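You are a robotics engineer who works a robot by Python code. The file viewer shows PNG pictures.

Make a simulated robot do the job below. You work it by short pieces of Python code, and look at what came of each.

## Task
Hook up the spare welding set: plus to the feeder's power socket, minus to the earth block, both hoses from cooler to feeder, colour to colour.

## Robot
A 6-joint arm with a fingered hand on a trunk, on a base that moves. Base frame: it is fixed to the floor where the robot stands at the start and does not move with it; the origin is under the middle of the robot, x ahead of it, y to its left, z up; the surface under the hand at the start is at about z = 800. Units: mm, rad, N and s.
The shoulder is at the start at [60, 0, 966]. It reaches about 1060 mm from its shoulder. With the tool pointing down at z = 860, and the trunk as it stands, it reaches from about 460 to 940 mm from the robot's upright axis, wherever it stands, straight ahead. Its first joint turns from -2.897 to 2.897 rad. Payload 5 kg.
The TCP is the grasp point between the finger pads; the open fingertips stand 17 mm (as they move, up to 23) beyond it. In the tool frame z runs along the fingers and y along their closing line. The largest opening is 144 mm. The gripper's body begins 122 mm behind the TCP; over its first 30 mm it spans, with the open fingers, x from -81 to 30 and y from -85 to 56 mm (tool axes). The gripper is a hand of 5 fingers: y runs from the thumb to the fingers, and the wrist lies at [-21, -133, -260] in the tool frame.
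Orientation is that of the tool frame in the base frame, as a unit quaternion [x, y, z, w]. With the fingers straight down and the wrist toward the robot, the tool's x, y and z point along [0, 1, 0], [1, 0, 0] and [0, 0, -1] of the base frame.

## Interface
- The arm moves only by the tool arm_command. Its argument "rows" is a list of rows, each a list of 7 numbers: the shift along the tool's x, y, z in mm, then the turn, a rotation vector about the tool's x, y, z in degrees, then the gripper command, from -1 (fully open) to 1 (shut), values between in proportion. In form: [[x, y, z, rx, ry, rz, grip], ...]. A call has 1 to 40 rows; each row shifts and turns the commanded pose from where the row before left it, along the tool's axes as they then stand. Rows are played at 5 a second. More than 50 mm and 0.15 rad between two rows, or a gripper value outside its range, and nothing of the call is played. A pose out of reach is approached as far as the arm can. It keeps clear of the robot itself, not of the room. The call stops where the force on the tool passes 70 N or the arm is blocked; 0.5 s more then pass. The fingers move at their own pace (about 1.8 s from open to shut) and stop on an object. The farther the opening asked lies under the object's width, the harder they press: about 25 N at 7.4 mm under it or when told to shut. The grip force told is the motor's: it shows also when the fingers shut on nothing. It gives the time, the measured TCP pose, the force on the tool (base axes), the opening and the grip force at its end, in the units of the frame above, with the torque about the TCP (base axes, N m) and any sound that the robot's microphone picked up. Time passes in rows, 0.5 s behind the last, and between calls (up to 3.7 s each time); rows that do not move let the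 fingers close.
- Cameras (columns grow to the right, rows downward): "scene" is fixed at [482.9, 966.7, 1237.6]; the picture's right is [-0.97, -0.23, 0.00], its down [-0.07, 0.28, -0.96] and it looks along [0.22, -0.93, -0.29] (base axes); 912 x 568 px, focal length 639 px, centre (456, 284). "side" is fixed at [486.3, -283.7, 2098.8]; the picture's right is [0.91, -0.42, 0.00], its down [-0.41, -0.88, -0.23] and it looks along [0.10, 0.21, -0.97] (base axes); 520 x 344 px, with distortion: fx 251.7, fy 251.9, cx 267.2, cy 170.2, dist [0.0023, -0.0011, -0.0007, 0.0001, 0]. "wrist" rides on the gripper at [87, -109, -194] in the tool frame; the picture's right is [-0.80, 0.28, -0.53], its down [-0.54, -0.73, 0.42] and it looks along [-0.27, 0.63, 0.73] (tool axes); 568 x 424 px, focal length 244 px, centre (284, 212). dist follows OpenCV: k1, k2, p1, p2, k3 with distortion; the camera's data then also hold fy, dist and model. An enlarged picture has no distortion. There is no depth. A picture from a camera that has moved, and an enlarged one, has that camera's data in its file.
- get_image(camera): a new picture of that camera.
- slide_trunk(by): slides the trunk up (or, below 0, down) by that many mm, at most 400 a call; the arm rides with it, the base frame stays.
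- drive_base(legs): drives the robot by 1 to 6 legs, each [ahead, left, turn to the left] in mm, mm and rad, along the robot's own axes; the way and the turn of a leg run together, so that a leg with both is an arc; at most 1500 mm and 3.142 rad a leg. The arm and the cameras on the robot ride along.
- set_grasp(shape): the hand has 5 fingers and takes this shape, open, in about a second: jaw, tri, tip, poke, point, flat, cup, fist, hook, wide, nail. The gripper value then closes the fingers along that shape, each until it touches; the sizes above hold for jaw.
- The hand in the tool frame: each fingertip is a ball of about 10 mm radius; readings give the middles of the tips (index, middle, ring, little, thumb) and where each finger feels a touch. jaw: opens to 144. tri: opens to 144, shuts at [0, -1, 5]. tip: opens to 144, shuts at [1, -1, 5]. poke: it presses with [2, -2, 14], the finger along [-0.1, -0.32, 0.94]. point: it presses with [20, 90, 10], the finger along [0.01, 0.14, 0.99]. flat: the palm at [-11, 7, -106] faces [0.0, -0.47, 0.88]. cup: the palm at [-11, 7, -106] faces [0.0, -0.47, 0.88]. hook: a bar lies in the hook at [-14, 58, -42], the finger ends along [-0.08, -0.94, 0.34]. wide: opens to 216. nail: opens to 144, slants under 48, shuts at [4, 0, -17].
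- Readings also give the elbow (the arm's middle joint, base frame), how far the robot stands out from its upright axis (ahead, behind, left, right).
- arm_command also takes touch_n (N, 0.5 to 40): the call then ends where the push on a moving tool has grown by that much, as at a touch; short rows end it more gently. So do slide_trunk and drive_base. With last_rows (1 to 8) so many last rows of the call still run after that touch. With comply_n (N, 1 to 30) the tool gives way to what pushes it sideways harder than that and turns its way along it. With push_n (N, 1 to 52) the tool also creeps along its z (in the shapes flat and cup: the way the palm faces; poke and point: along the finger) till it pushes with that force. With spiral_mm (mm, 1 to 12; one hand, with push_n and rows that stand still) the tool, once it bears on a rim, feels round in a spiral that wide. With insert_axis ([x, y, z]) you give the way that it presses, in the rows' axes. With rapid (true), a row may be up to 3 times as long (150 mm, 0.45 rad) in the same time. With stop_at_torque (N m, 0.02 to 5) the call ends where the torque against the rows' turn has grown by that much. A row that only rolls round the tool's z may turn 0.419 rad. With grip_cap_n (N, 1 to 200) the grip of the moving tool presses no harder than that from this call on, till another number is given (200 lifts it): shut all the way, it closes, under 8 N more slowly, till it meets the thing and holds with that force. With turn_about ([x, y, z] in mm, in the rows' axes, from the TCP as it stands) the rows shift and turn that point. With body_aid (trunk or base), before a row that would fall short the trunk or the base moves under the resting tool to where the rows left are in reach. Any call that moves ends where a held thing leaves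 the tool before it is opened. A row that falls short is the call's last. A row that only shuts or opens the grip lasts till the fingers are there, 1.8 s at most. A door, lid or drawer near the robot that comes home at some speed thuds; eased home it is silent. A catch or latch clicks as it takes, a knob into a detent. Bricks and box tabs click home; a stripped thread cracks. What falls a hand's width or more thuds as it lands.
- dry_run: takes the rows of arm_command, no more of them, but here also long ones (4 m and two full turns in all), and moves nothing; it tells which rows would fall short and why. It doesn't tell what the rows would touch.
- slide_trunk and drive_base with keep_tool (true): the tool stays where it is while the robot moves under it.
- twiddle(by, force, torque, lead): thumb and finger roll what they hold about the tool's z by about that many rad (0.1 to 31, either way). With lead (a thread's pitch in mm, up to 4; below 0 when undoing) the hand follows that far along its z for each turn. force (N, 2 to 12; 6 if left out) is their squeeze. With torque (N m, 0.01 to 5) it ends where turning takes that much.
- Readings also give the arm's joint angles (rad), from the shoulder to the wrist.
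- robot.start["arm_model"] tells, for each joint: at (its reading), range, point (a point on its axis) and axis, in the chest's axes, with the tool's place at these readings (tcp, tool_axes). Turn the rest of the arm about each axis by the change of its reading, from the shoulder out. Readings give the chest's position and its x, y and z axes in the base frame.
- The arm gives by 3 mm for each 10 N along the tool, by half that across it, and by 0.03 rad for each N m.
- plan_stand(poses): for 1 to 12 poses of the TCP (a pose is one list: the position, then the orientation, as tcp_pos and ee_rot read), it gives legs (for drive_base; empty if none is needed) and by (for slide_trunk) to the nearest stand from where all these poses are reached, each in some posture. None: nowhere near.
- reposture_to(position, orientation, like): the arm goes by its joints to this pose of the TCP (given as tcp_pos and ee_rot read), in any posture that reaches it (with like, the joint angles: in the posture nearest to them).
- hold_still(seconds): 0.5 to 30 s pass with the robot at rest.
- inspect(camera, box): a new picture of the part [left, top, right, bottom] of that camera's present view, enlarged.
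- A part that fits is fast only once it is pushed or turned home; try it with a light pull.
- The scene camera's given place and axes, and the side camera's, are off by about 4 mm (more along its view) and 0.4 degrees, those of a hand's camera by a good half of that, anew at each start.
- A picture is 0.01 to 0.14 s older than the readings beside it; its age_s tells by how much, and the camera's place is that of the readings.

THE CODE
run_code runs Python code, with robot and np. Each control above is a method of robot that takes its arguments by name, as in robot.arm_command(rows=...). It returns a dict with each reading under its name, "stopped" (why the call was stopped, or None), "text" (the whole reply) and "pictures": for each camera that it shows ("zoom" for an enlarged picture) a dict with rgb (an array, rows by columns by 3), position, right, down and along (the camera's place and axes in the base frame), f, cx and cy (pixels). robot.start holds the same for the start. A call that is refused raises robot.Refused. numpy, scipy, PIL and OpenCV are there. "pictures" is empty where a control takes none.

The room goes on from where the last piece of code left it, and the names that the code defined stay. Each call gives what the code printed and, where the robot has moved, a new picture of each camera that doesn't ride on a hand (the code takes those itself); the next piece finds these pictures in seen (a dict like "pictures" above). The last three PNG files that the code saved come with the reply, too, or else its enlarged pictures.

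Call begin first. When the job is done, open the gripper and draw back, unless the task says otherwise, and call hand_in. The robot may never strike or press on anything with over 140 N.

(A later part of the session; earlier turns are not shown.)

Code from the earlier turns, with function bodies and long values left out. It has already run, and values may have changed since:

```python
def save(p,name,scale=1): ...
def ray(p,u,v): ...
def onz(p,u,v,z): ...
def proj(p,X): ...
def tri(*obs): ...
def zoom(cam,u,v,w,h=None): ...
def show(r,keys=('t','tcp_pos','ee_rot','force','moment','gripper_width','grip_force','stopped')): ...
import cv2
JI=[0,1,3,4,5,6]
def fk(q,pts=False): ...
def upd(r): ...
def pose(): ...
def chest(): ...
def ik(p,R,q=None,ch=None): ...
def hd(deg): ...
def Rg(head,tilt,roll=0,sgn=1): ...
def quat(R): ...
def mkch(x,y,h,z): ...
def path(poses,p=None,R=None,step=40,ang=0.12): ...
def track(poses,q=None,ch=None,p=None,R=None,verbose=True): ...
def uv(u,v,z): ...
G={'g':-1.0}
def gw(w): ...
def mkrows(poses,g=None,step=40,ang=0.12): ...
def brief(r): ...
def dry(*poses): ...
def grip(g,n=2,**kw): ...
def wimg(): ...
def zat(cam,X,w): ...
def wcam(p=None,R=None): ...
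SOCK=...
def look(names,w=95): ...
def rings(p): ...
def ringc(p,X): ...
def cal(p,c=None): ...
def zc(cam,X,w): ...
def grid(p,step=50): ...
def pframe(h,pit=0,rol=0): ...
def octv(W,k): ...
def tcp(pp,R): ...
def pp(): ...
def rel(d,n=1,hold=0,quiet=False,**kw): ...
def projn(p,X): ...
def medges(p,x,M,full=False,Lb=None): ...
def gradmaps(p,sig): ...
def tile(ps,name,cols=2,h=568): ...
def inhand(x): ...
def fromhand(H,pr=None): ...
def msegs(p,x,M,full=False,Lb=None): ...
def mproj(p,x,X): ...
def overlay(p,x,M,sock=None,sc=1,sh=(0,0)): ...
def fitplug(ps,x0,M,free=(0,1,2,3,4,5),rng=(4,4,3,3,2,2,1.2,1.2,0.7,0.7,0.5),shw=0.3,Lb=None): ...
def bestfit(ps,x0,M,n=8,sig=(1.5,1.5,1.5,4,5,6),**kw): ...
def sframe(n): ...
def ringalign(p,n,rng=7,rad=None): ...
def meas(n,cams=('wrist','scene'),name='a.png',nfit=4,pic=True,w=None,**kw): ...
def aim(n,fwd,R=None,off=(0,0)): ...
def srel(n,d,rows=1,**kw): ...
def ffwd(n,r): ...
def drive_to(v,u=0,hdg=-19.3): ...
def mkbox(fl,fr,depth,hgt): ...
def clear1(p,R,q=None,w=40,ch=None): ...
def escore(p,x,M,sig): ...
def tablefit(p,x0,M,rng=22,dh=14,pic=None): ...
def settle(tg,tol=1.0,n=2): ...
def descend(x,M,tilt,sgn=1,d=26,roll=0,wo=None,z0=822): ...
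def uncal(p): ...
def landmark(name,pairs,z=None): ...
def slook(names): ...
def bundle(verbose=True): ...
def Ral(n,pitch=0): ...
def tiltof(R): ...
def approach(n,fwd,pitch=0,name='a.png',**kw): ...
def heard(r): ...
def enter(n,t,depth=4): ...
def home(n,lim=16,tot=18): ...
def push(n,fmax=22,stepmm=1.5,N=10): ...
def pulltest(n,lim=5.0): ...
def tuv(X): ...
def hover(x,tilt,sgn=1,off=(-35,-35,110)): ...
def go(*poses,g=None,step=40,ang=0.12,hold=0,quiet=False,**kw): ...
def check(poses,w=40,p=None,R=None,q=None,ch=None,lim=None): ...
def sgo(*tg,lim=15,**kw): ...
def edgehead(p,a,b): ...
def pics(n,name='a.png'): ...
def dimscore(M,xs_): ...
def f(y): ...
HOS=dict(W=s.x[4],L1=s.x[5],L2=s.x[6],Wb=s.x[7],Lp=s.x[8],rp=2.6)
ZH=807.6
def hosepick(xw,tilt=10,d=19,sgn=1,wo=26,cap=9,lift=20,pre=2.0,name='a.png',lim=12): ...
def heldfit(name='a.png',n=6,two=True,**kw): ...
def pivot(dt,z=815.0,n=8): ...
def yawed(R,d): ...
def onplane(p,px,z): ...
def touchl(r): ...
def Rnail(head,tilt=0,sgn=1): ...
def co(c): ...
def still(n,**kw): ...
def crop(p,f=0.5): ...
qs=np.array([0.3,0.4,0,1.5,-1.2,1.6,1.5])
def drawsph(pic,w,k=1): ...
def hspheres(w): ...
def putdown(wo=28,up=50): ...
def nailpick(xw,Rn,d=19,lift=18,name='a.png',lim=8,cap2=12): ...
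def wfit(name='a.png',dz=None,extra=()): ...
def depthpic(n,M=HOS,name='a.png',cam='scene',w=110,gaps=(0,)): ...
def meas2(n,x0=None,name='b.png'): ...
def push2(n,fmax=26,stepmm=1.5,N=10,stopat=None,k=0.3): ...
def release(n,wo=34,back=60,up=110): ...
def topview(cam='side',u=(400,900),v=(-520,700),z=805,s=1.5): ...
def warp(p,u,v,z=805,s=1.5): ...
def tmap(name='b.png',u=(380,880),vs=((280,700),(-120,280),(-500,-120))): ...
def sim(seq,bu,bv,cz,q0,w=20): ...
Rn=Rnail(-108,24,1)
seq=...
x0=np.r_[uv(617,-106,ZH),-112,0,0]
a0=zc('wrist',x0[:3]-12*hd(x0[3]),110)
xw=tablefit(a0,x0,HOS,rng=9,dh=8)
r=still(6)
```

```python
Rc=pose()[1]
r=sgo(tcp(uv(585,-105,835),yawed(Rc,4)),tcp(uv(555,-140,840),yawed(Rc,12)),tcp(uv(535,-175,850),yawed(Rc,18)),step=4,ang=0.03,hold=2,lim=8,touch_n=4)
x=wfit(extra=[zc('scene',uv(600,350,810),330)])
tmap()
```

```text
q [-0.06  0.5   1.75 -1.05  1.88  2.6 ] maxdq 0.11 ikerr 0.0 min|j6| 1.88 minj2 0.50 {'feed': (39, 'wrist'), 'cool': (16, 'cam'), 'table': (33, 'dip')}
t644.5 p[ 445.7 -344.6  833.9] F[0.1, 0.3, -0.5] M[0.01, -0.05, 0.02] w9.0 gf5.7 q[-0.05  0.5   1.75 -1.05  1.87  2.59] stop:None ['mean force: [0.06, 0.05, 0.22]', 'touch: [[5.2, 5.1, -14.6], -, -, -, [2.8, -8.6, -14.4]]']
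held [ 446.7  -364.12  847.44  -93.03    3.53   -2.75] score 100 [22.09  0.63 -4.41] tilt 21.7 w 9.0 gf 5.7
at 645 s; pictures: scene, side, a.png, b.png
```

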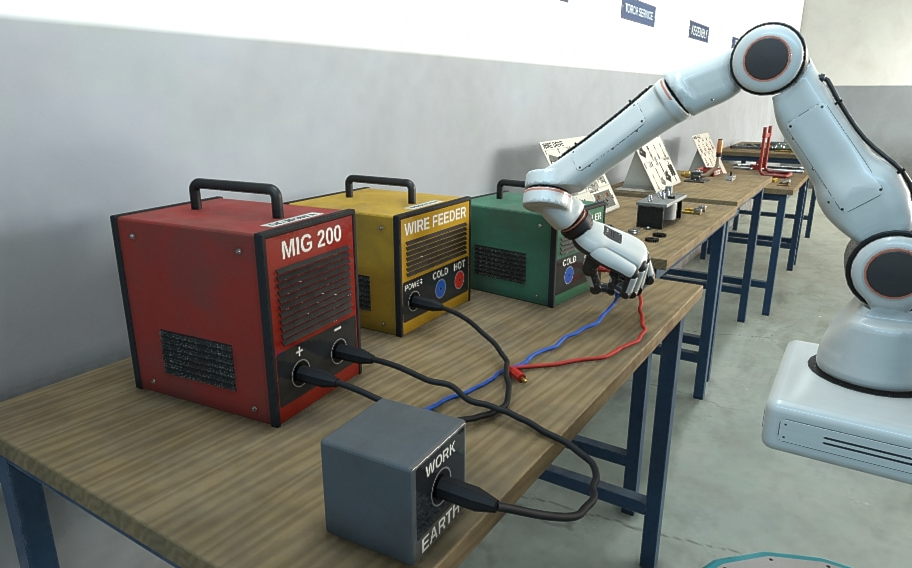

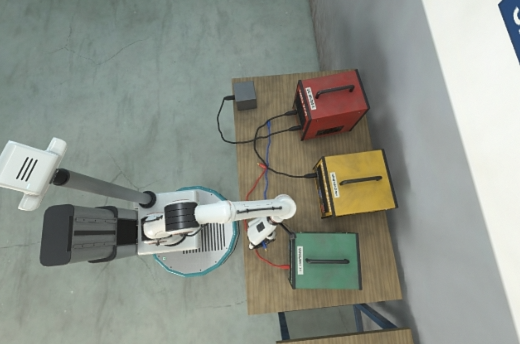

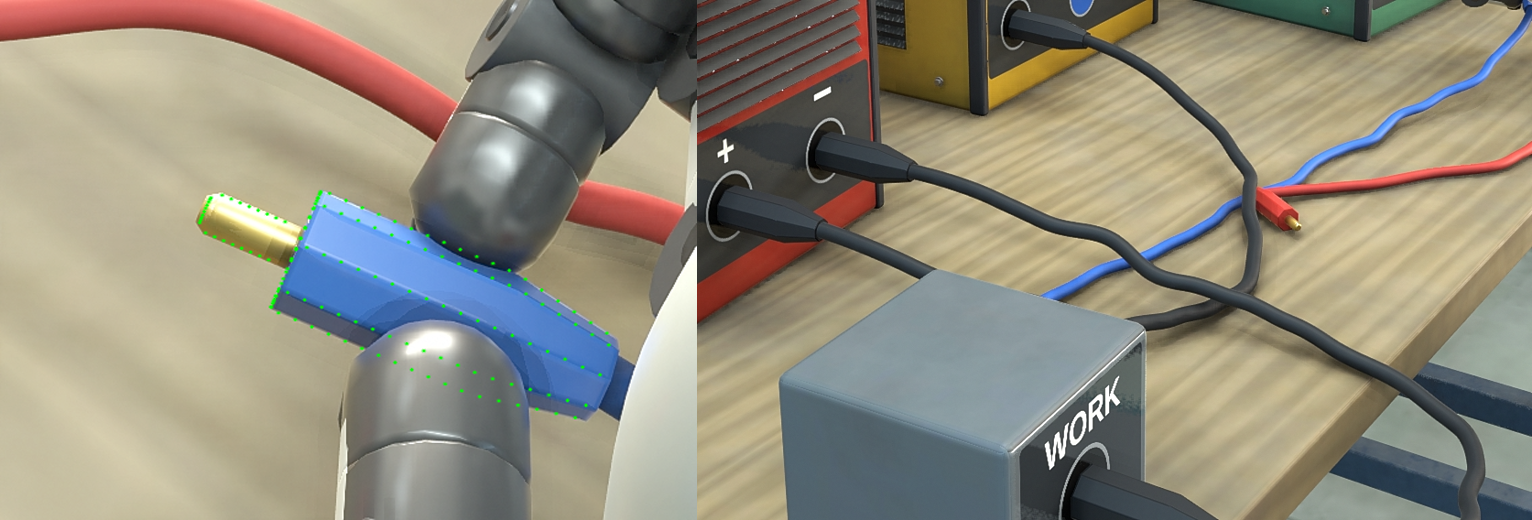

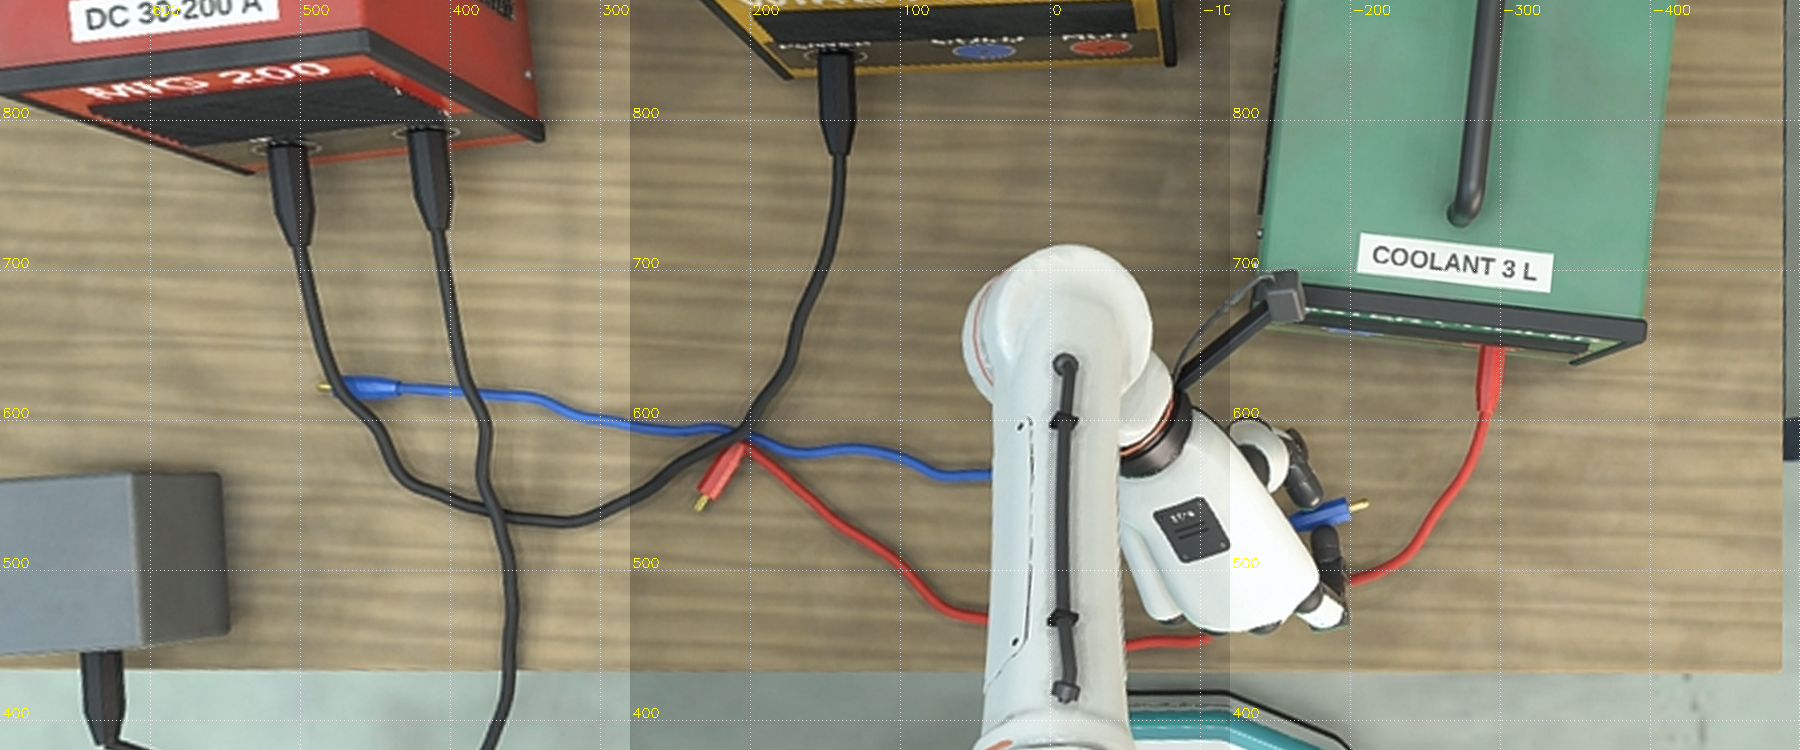

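```python
Rc=pose()[1]
r=sgo(tcp(uv(535,-215,885),Rc),tcp(uv(530,-310,890),yawed(Rc,2)),tcp(uv(525,-400,890),yawed(Rc,8)),step=6,ang=0.03,hold=2,lim=8,touch_n=4)
x=wfit(extra=[zc('scene',uv(600,200,810),330)])
tmap()
```

```text
q [ 0.34  0.44  1.73 -1.22  1.64  2.3 ] maxdq 0.06 ikerr 0.0 min|j6| 1.64 minj2 0.43 {'cool': (38, 'cam')}
t655.1 p[ 362.3 -556.5  874.8] F[0.1, -0.7, -0.6] M[-0.01, 0.0, -0.02] w7.0 gf5.6 q[ 0.34  0.44  1.73 -1.22  1.63  2.29] stop:None ['mean force: [-0.1, 0.05, -0.42]', 'touch: [[4.2, 6.0, -13.3], -, -, -, [-1.3, -8.2, -10.0]]']
held [ 366.22 -575.92  888.26  -88.45    5.98  -18.76] score 99 [21.97  2.17 -5.45] tilt 21.5 w 7.0 gf 5.6
at 655 s; pictures: scene, side, a.png, b.png
```

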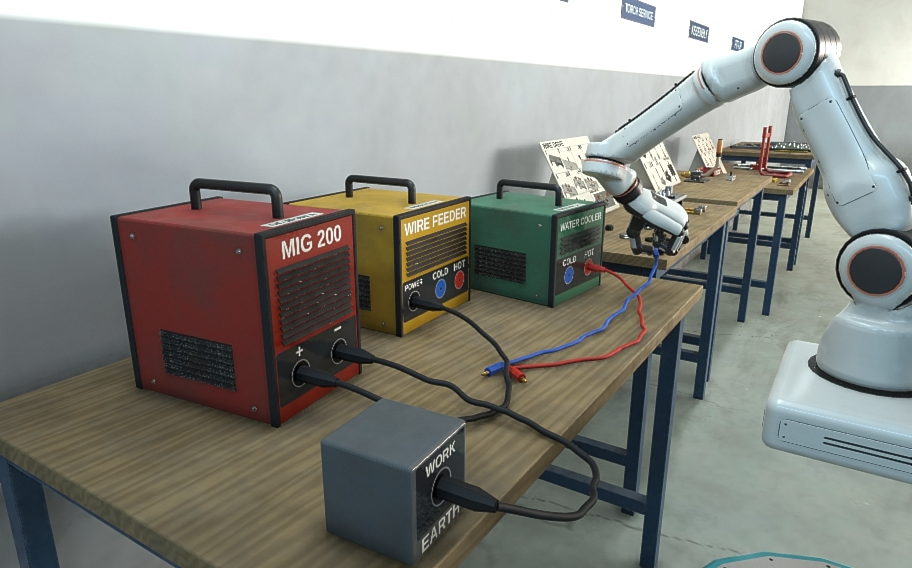

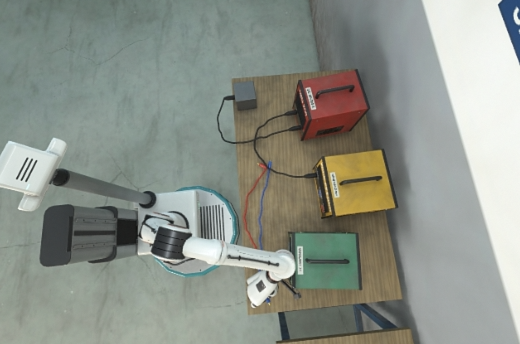

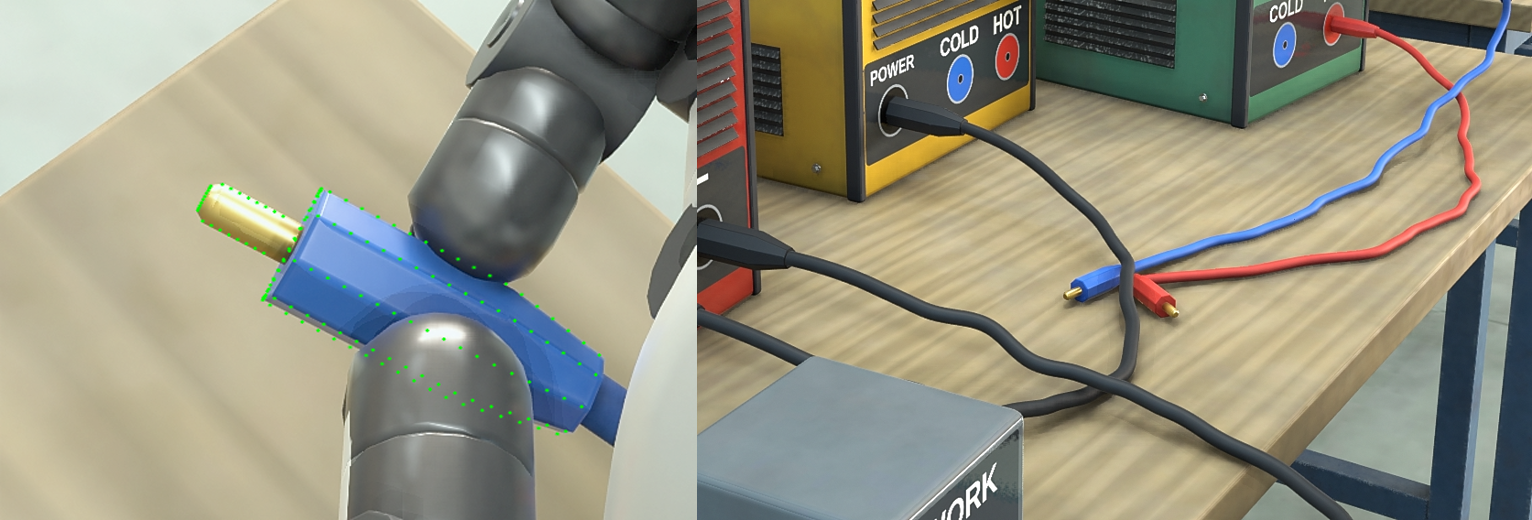

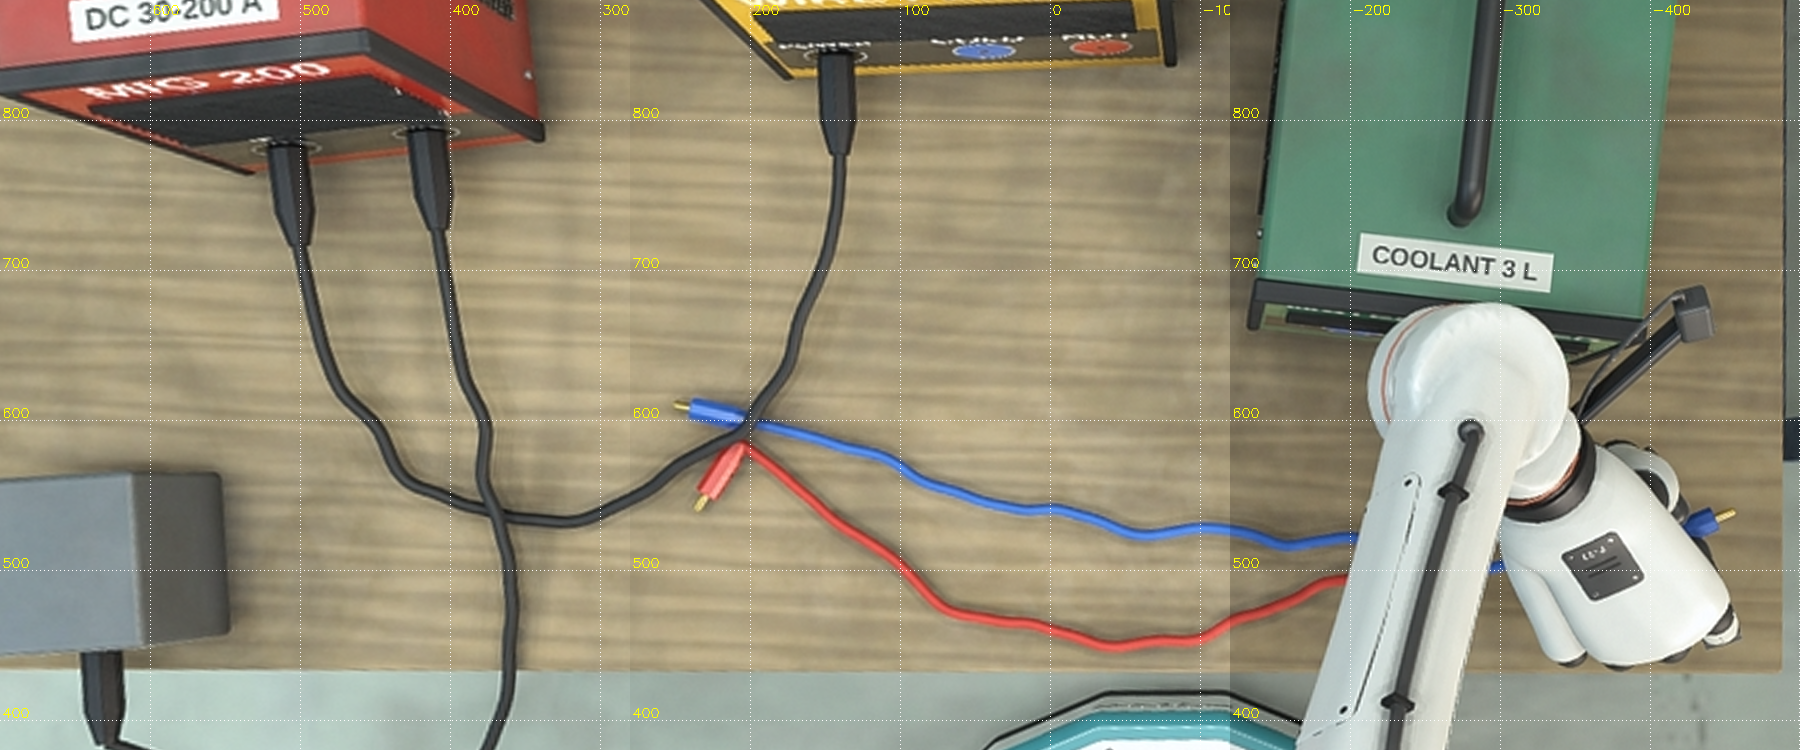

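```python
Rc=pose()[1]
r=sgo(tcp(uv(530,-415,850),yawed(Rc,3)),tcp(uv(545,-445,832),yawed(Rc,14)),step=5,ang=0.03,hold=2,lim=6,touch_n=4)
x=wfit(extra=[zc('scene',uv(600,200,810),330)])
tmap()
for (u,v,h,z) in [(580,-450,-60,832),(620,-450,-45,845),(660,-450,-35,850),(700,-455,-30,850),(660,-450,-35,812),(700,-460,-40,812),(740,-460,-45,812),(620,-460,-70,812),(700,-465,-80,812)]:
  for t in (22,5):
    P=tcp(uv(u,v,z),Rnail(h,t,1));q,e=ik(*P)
    print(u,v,h,z,t,round(e,1),{k:(round(x[0]),x[1]) for k,x in clear1(*P,q,15,None).items() if x[0]<60})
```

```text
q [ 0.4   0.5   1.8  -1.25  1.3   2.35] maxdq 0.11 ikerr 0.0 min|j6| 1.30 minj2 0.47 {'cool': (22, 'cam'), 'table': (35, 'dip')}
t659.1 p[ 367.3 -602.   814.8] F[0.2, 0.3, -0.3] M[0.0, 0.01, -0.01] w7.2 gf5.3 q[ 0.4   0.5   1.8  -1.25  1.3   2.35] stop:None ['mean force: [0.29, -0.26, 0.01]', 'touch: [[3.2, 6.3, -13.5], -, -, -, [-0.8, -7.3, -10.3]]']
held [ 375.27 -618.86  828.28  -73.21    4.62  -19.16] score 87 [21.01  1.51 -4.82] tilt 21.6 w 7.2 gf 5.3
580 -450 -60 832 22 0.0 {'cool': (14, 'cam'), 'table': (34, 'dip')}
580 -450 -60 832 5 0.0 {'cool': (-4, 'wrist'), 'table': (44, 'dip')}
620 -450 -45 845 22 0.0 {'cool': (8, 'thb'), 'table': (47, 'dip')}
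620 -450 -45 845 5 0.0 {'cool': (-7, 'palm'), 'table': (57, 'dip')}
660 -450 -35 850 22 0.0 {'cool': (-2, 'palm'), 'table': (52, 'dip')}
660 -450 -35 850 5 0.0 {'cool': (-10, 'palm')}
700 -455 -30 850 22 0.0 {'cool': (-17, 'palm'), 'table': (52, 'dip')}
700 -455 -30 850 5 0.0 {'cool': (-7, 'palm')}
660 -450 -35 812 22 0.0 {'cool': (-10, 'cam'), 'table': (14, 'dip')}
660 -450 -35 812 5 0.0 {'cool': (-29, 'wrist'), 'table': (24, 'dip')}
700 -460 -40 812 22 0.0 {'cool': (-40, 'wrist'), 'table': (14, 'dip')}
700 -460 -40 812 5 0.0 {'cool': (-29, 'wrist'), 'table': (24, 'dip')}
740 -460 -45 812 22 0.0 {'cool': (-40, 'wrist'), 'table': (14, 'dip')}
740 -460 -45 812 5 0.0 {'cool': (-29, 'wrist'), 'table': (24, 'dip')}
620 -460 -70 812 22 0.0 {'cool': (-40, 'wrist'), 'table': (14, 'dip')}
620 -460 -70 812 5 0.0 {'cool': (-26, 'wrist'), 'table': (24, 'dip')}
700 -465 -80 812 22 0.0 {'cool': (-42, 'palm'), 'table': (14, 'dip')}
700 -465 -80 812 5 4.3 {'cool': (-22, 'wrist'), 'table': (24, 'dip')}
at 659 s; pictures: scene, side, a.png, b.png
```

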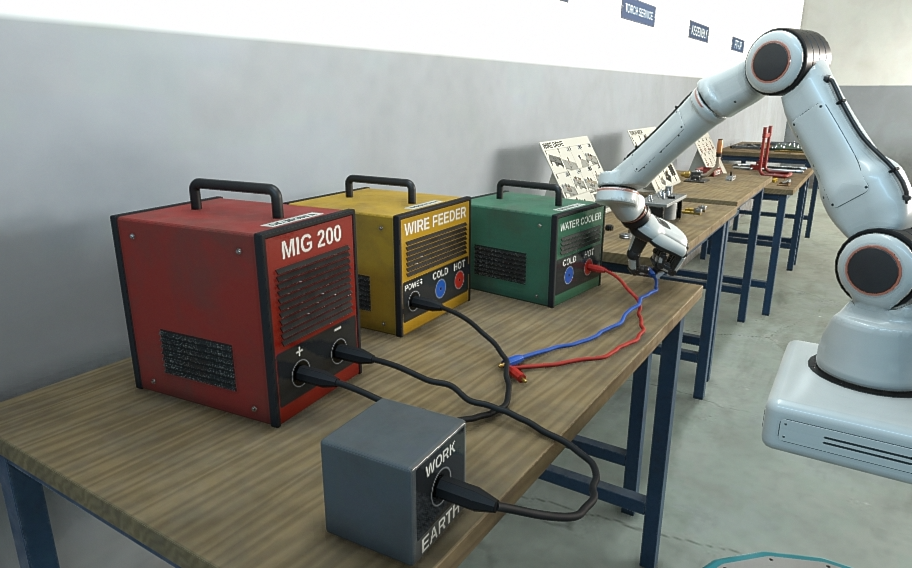

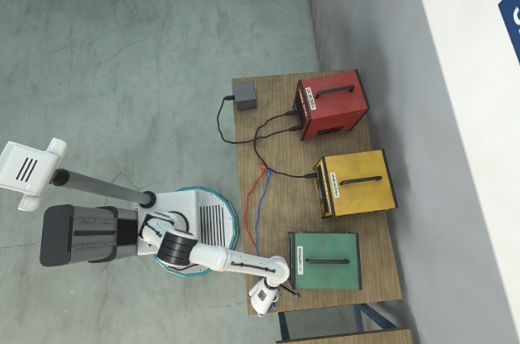

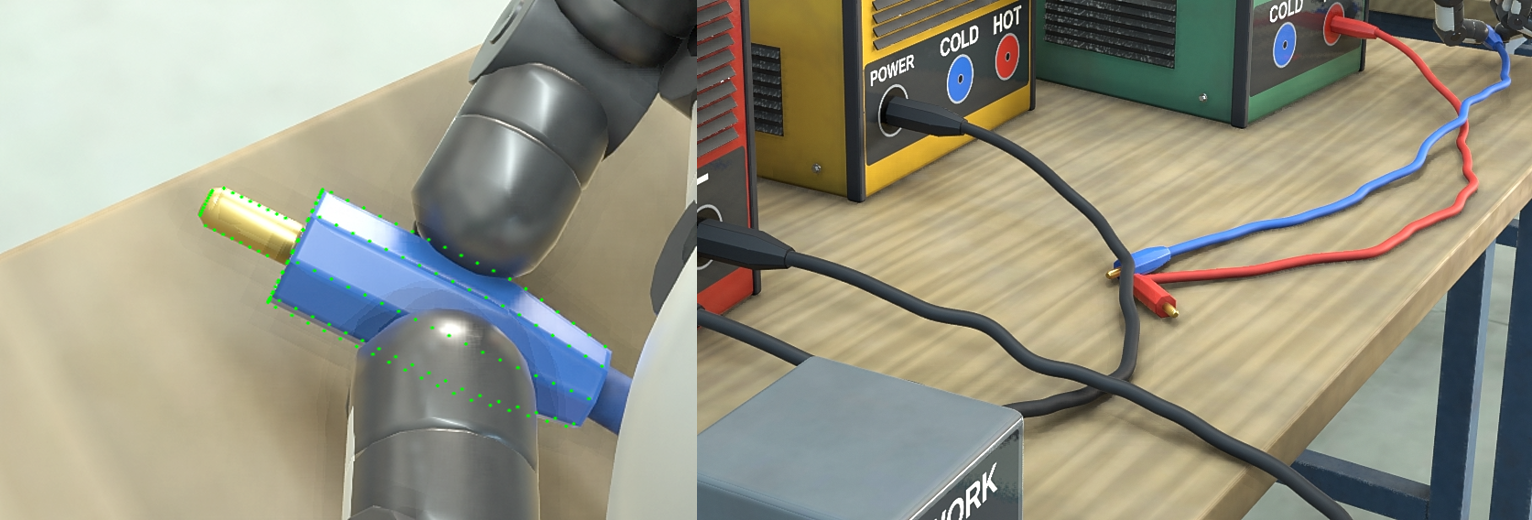

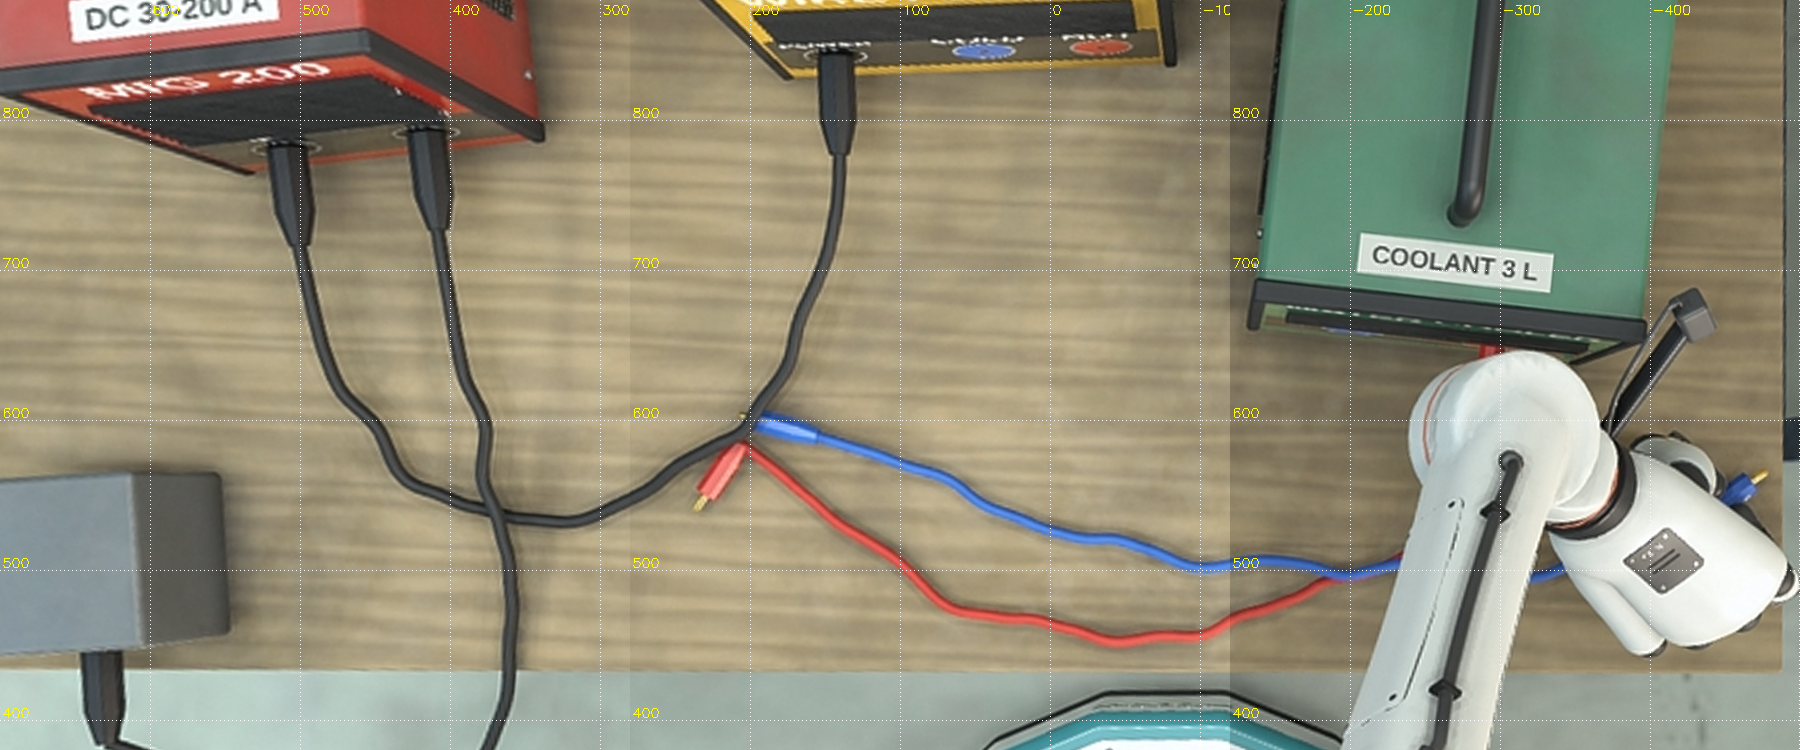

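```python
Rc=pose()[1]
r=sgo(tcp(uv(515,-452,832),yawed(Rc,-4)),tcp(uv(488,-452,828),yawed(Rc,-8)),step=5,ang=0.03,hold=1,lim=6,touch_n=4)
x0=putdown(up=60)
a=zc('wrist',x0[:3]-15*hd(x0[3]),130);xb=tablefit(a,x0,HOS,rng=9,dh=14);print(tuv(xb[:3]))
sgo(tcp(uv(500,-400,1000),Rnail(-60,20,1)),quiet=True)
tile([overlay(a,xb,HOS),zc('scene',uv(520,-250,810),420)],'a.png',h=520);tmap()
```

```text
q [ 0.45  0.45  1.89 -1.24  1.32  2.42] maxdq 0.04 ikerr 0.0 min|j6| 1.30 minj2 0.45 {'cool': (27, 'cam'), 'table': (31, 'dip')}
t662.2 p[ 309.  -589.9  812.5] F[0.2, 0.2, -0.3] M[0.01, 0.03, -0.01] w7.1 gf4.9 q[ 0.45  0.45  1.89 -1.24  1.33  2.42] stop:None ['touch: [[4.6, 6.7, -12.0], -, -, -, [-1.2, -7.0, -9.7]]']
put [ 311.55 -587.91  815.68] 6.9
t666.5 p[ 309.7 -589.9  798.3] F[0.5, 0.1, -0.1] M[-0.01, 0.0, 0.03] w29.0 gf0.1 q[ 0.46  0.47  1.89 -1.24  1.3   2.45] stop:None ['mean force: [-0.25, 0.12, 0.03]']
table fit [ 309.84 -612.67  807.6  -100.03    0.     17.37] score 66
[ 494.92 -475.83  807.6 ]
q [ 0.37  0.07  1.92 -1.24  1.46  1.94] maxdq 0.08 ikerr 0.0 min|j6| 1.41 minj2 0.07 {}
at 669 s; pictures: scene, side, a.png, b.png
```

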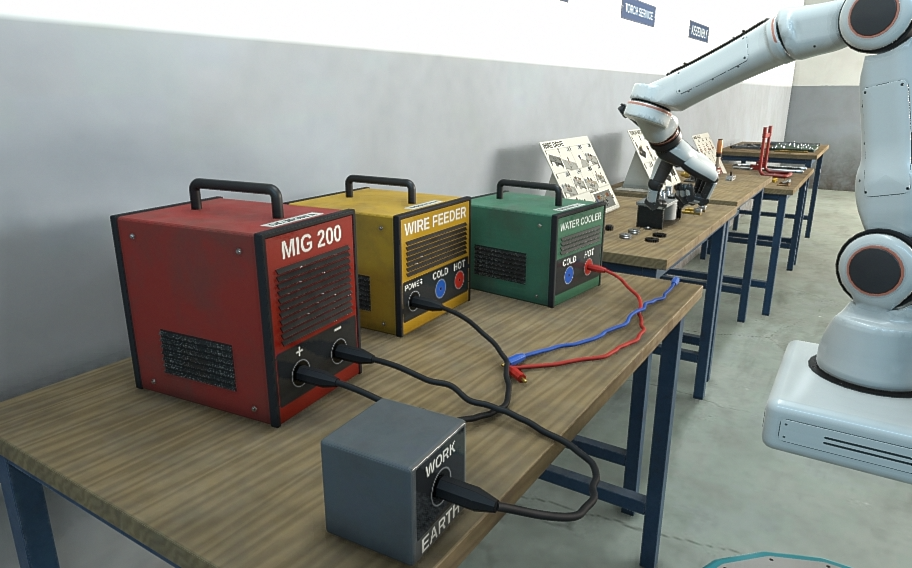

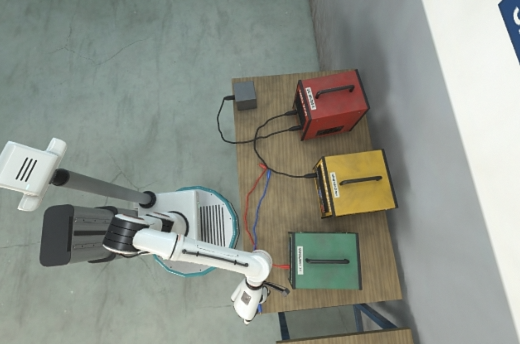

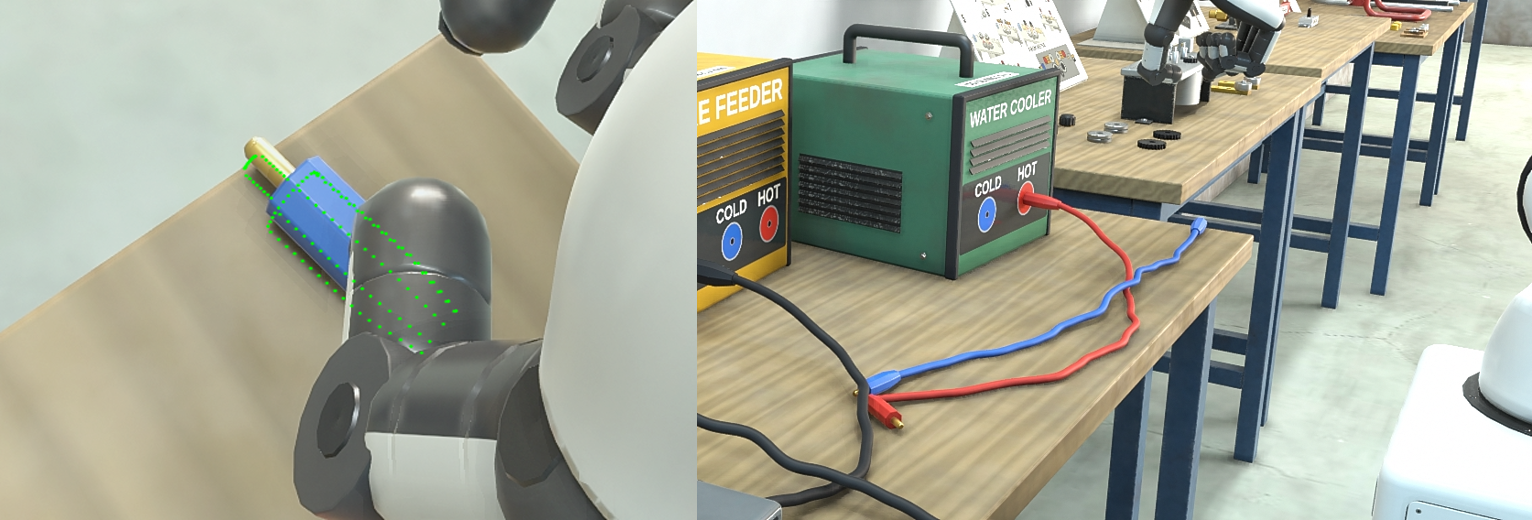

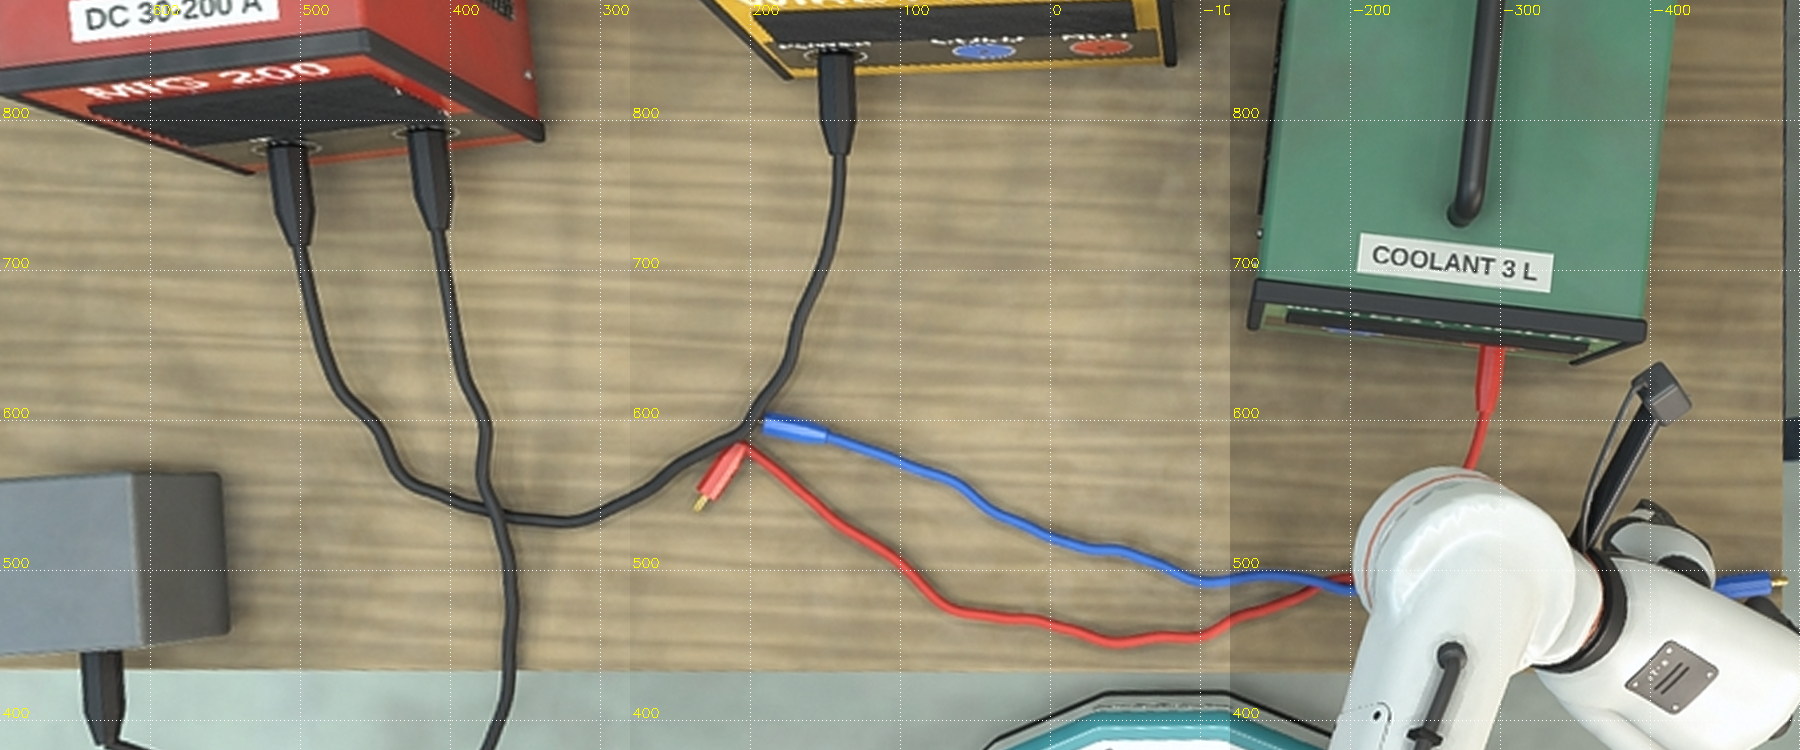

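```python
A=lambda h:h-19.3
s1=[tcp(uv(535,150,950),Rnail(A(48),5,1)),tcp(uv(535,150,812),Rnail(A(48),5,1)),tcp(uv(478,190,870),Rnail(A(90),5,1)),tcp(uv(478,160,812),Rnail(A(90),5,1))]
s2=[tcp(uv(593,167,950),Rnail(A(70),22,1)),tcp(uv(593,167,812),Rnail(A(70),22,1)),tcp(uv(680,60,850),Rnail(A(30),22,1)),tcp(SOCK['fcold']-20*hd(-17.5),Rnail(-17.5,24,1))]
q1=np.array([0,0,0,2.,-.5,.6,0.5])
for b in [(-40,-60,900),(-40,-150,900),(-80,0,900),(0,-100,900)]:
    sim(s1,*b,q1);sim(s2,*b,q1);print()
```

```text
-40 -60 900 [-0.61  0.06  1.77 -1.11  1.38  1.23] 0.0
q [-0.62  0.18  1.97 -1.14  1.09  1.6 ] maxdq 0.08 ikerr 0.0 min|j6| 1.09 minj2 0.07 {'table': (24, 'dip')}
q [-0.57 -0.13  2.17 -0.75  0.63  0.87] maxdq 0.23 ikerr 0.0 min|j6| 0.63 minj2 -0.13 {'table': (36, 'dip')}
q [-0.5  -0.09  2.29 -0.83  0.44  1.02] maxdq 0.06 ikerr 0.0 min|j6| 0.44 minj2 -0.12 {'table': (24, 'dip')}
-40 -60 900 [-0.39 -0.01  1.91 -0.6   0.63  1.02] 0.0
q [-0.39  0.14  2.09 -1.02  0.32  1.65] maxdq 0.19 ikerr 0.0 min|j6| 0.32 minj2 0.01 {'table': (14, 'dip')}
q [-0.36  0.32  1.75 -1.17  0.95  1.86] maxdq 0.13 ikerr 0.0 min|j6| 0.44 minj2 0.16 {'table': (22, 'dip')}
q [-0.33  0.89  0.84 -1.28  1.61  1.71] maxdq 0.27 ikerr 0.0 min|j6| 1.06 minj2 0.41 {'feed': (6, 'cam'), 'table': (54, 'dip')}

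-40 -150 900 [-0.76  0.22  1.57 -1.16  1.53  1.26] 0.0
q [-0.76  0.33  1.78 -1.15  1.24  1.6 ] maxdq 0.07 ikerr 0.0 min|j6| 1.24 minj2 0.23 {'table': (24, 'dip')}
q [-0.74  0.02  2.01 -0.88  0.75  1.05] maxdq 0.17 ikerr 0.0 min|j6| 0.75 minj2 0.02 {'table': (36, 'dip')}
q [-0.69  0.04  2.14 -0.98  0.58  1.23] maxdq 0.07 ikerr 0.0 min|j6| 0.58 minj2 0.03 {'table': (24, 'dip')}
-40 -150 900 [-0.57  0.1   1.77 -0.78  0.75  1.23] 0.0
q [-0.57  0.25  1.96 -1.11  0.47  1.77] maxdq 0.14 ikerr 0.0 min|j6| 0.47 minj2 0.12 {'table': (14, 'dip')}
q [-0.51  0.42  1.61 -1.19  1.11  1.88] maxdq 0.13 ikerr 0.0 min|j6| 0.59 minj2 0.26 {'table': (22, 'dip')}
q [-0.45  1.13  0.42 -1.39  1.89  1.53] maxdq 0.45 ikerr 0.0 min|j6| 1.22 minj2 0.51 {'feed': (6, 'cam'), 'table': (54, 'dip')}

-80 0 900 [-0.46  0.07  1.76 -1.05  1.26  1.15] 0.0
q [-0.46  0.19  1.96 -1.12  0.98  1.52] maxdq 0.08 ikerr 0.0 min|j6| 0.98 minj2 0.08 {'table': (24, 'dip')}
q [-0.38 -0.11  2.15 -0.54  0.53  0.58] maxdq 0.30 ikerr 0.0 min|j6| 0.53 minj2 -0.11 {'table': (36, 'dip')}
q [-0.31 -0.06  2.25 -0.55  0.34  0.65] maxdq 0.07 ikerr 0.0 min|j6| 0.34 minj2 -0.09 {'table': (24, 'dip')}
-80 0 900 [-0.24  0.04  1.85 -0.39  0.58  0.75] 0.0
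q [-0.24  0.19  2.03 -0.69  0.22  1.25] maxdq 0.17 ikerr 0.0 min|j6| 0.22 minj2 0.06 {'table': (14, 'dip')}
q [-0.23  0.37  1.68 -1.11  0.86  1.77] maxdq 0.25 ikerr 0.0 min|j6| 0.33 minj2 0.21 {'table': (22, 'dip')}
q [-0.24  1.01  0.63 -1.26  1.6   1.58] maxdq 0.34 ikerr 0.0 min|j6| 0.98 minj2 0.46 {'feed': (6, 'cam'), 'table': (54, 'dip')}

0 -100 900 [-0.74  0.04  1.79 -1.15  1.48  1.29] 0.0
q [-0.74  0.17  1.99 -1.15  1.18  1.65] maxdq 0.07 ikerr 0.0 min|j6| 1.18 minj2 0.06 {'table': (24, 'dip')}
q [-0.72 -0.15  2.19 -0.87  0.72  1.04] maxdq 0.18 ikerr 0.0 min|j6| 0.72 minj2 -0.15 {'table': (36, 'dip')}
q [-0.65 -0.13  2.32 -0.97  0.55  1.21] maxdq 0.07 ikerr 0.0 min|j6| 0.55 minj2 -0.15 {'table': (24, 'dip')}
0 -100 900 [-0.52 -0.06  1.96 -0.74  0.7   1.2 ] 0.0
q [-0.52  0.1   2.15 -1.16  0.41  1.82] maxdq 0.17 ikerr 0.0 min|j6| 0.41 minj2 -0.04 {'table': (14, 'dip')}
q [-0.46  0.27  1.83 -1.2   1.02  1.94] maxdq 0.13 ikerr 0.0 min|j6| 0.53 minj2 0.11 {'table': (22, 'dip')}
q [-0.41  0.79  1.   -1.29  1.62  1.81] maxdq 0.22 ikerr 0.0 min|j6| 1.12 minj2 0.35 {'feed': (6, 'cam'), 'table': (54, 'dip')}
at 669 s; pictures: none, as the robot has not moved
```

```python
sgo(tcp(uv(540,-200,1130),Rnail(-30,20,1)),quiet=True)
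r=upd(robot.slide_trunk(by=-100));brief(r)
sgo(tcp(uv(560,0,1030),Rnail(-5,12,1)),quiet=True)
drive_to(-100,-10)
grip(gw(18),2)
Rh=Rnail(A(48),3,1)
sgo(tcp(uv(535,150,950),Rh),tcp(uv(535,150,835),Rh),hold=2,quiet=True)
a0=zc('wrist',uv(535,150,804),200)
im=warp(a0,(460,640),(60,260),804,4);P=tuv(pp());cv2.drawMarker(im,(int((260-P[1])*4),int((640-P[0])*4)),(0,255,0),cv2.MARKER_CROSS,20,1)
tile([a0,im],'a.png',h=720);print(P)
```

```text
q [-0.05 -0.21  1.89 -1.26  1.66  1.56] maxdq 0.05 ikerr 0.0 min|j6| 1.49 minj2 -0.21 {}
t673.1 p[ 445.  -369.7 1014.1] F[-0.1, 0.3, 0.4] M[0.02, -0.03, -0.01] w29.0 gf0.1 q[-0.04 -0.21  1.89 -1.26  1.66  1.55] stop:None []
q [-0.45 -0.12  1.77 -1.27  1.78  1.36] maxdq 0.06 ikerr 0.0 min|j6| 1.68 minj2 -0.21 {}
t676.0 p[ 479.4 -208.7 1011.3] F[-0.1, 0.2, -0.7] M[-0.05, 0.05, -0.02] w29.0 gf0.0 q[-0.44 -0.12  1.78 -1.26  1.78  1.36] stop:None []
[-45.8, -87.5, -0.332]
t677.4 p[ 479.  -209.2 1011.5] F[-0.7, -0.5, -0.1] M[0.01, 0.0, -0.01] w17.8 gf0.1 q[-0.44 -0.12  1.78 -1.26  1.78  1.36] stop:None ['mean force: [-0.06, -0.12, 0.16]']
q [-0.72  0.17  1.91 -1.14  1.26  1.52] maxdq 0.07 ikerr 0.0 min|j6| 1.26 minj2 -0.10 {'table': (48, 'dip')}
[535.74 150.67 835.11]
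at 680 s; pictures: scene, side, a.png
```

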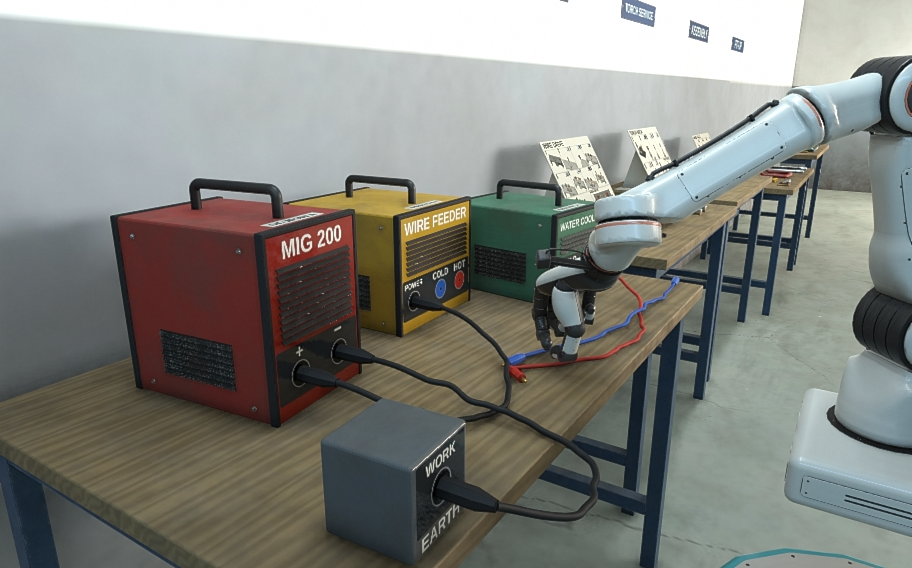

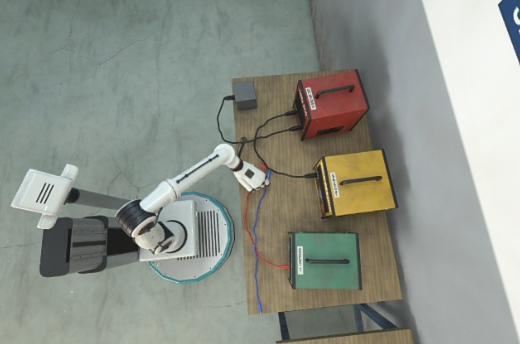

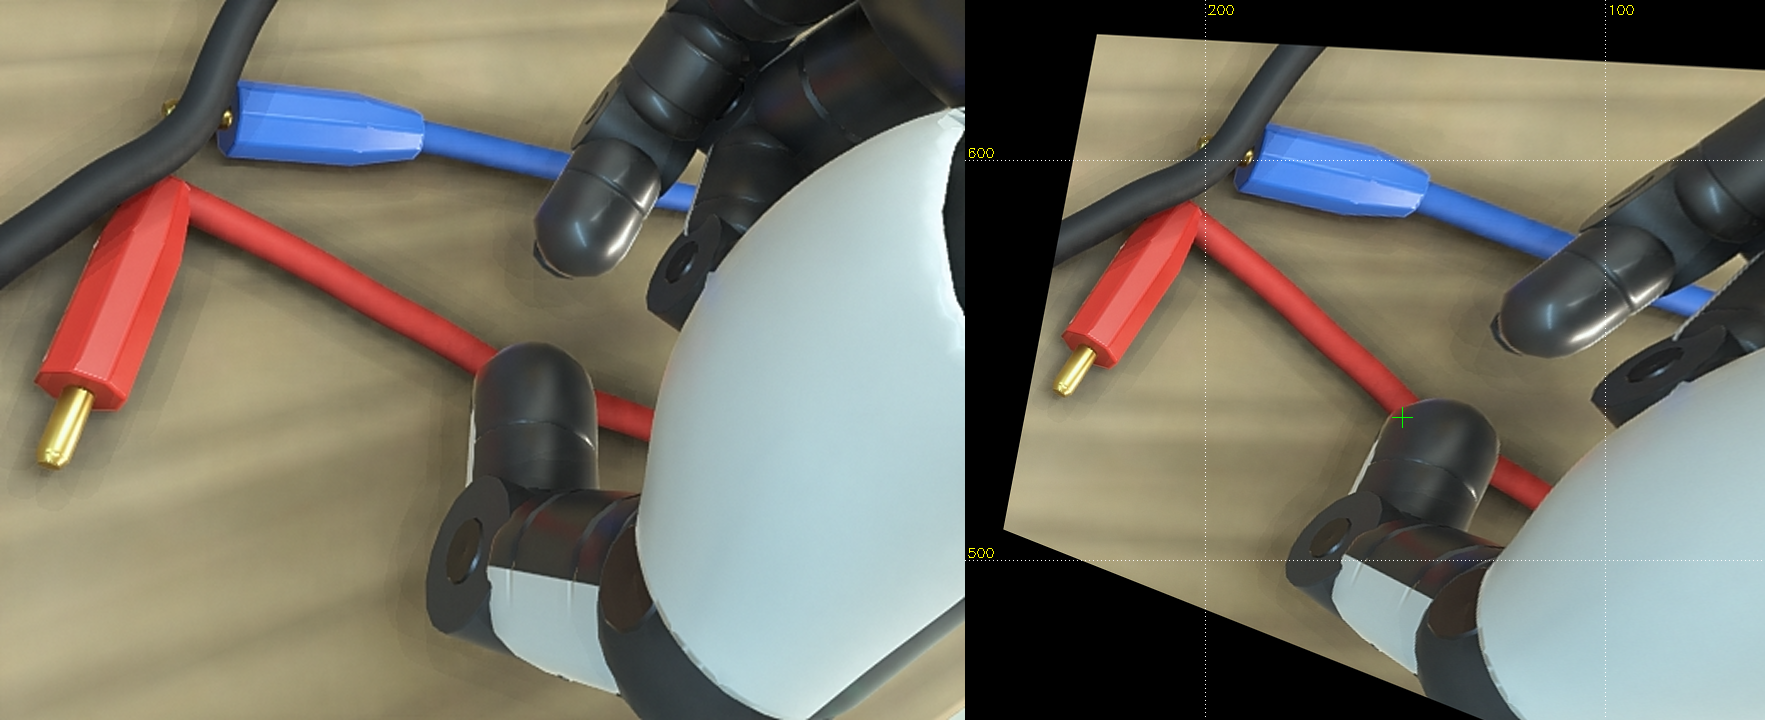

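```python
rel(uv(3,-2.5,-16),n=3,quiet=True)
r=still(8,push_n=3)
G['g']=1.0;r=still(8,push_n=3,grip_cap_n=5)
a1=zc('wrist',pp(),130)
r=rel([0,0,20],n=4,hold=2);print(touchl(r))
tile([a1,zc('wrist',pp(),130),zc('scene',pp(),110)],'a.png',h=440)
```

```text
t682.8 p[556.2 -41.8 794.3] F[-1.3, 1.1, 2.0] M[0.04, 0.0, 0.03] w17.4 gf0.1 q[-0.71  0.2   1.94 -1.16  1.21  1.59] stop:None ['mean force: [0.01, 0.07, 0.03]', 'touch: [[9.5, 14.8, -4.9], -, -, -, [2.1, -20.4, -7.0]]']
   [557.73 -39.17 810.91] [3.4, 19.2, -15.0] [3.2, -19.7, -18.1] ['touch: [[9.5, 14.8, -4.9], -, -, -, [2.1, -20.4, -7.0]]']
t685.2 p[556.5 -41.8 794.5] F[0.2, 1.0, 2.0] M[0.01, -0.03, -0.01] w0.1 gf4.7 q[-0.71  0.2   1.94 -1.16  1.21  1.59] stop:None ['mean force: [0.12, -0.48, 3.05]', 'touch: [[10.4, 3.5, -5.2], -, -, -, -]']
   [558.03 -39.17 811.11] [3.8, 9.4, -15.2] [2.7, -12.7, -17.1] ['touch: [[10.4, 3.5, -5.2], -, -, -, -]']
t687.3 p[557.8 -41.9 813.1] F[0.2, -0.3, -0.2] M[-0.02, 0.0, -0.01] w0.1 gf4.6 q[-0.71  0.18  1.92 -1.15  1.25  1.54] stop:None ['mean force: [-0.15, 0.11, -0.27]']
[]
at 687 s; pictures: scene, side, a.png
```

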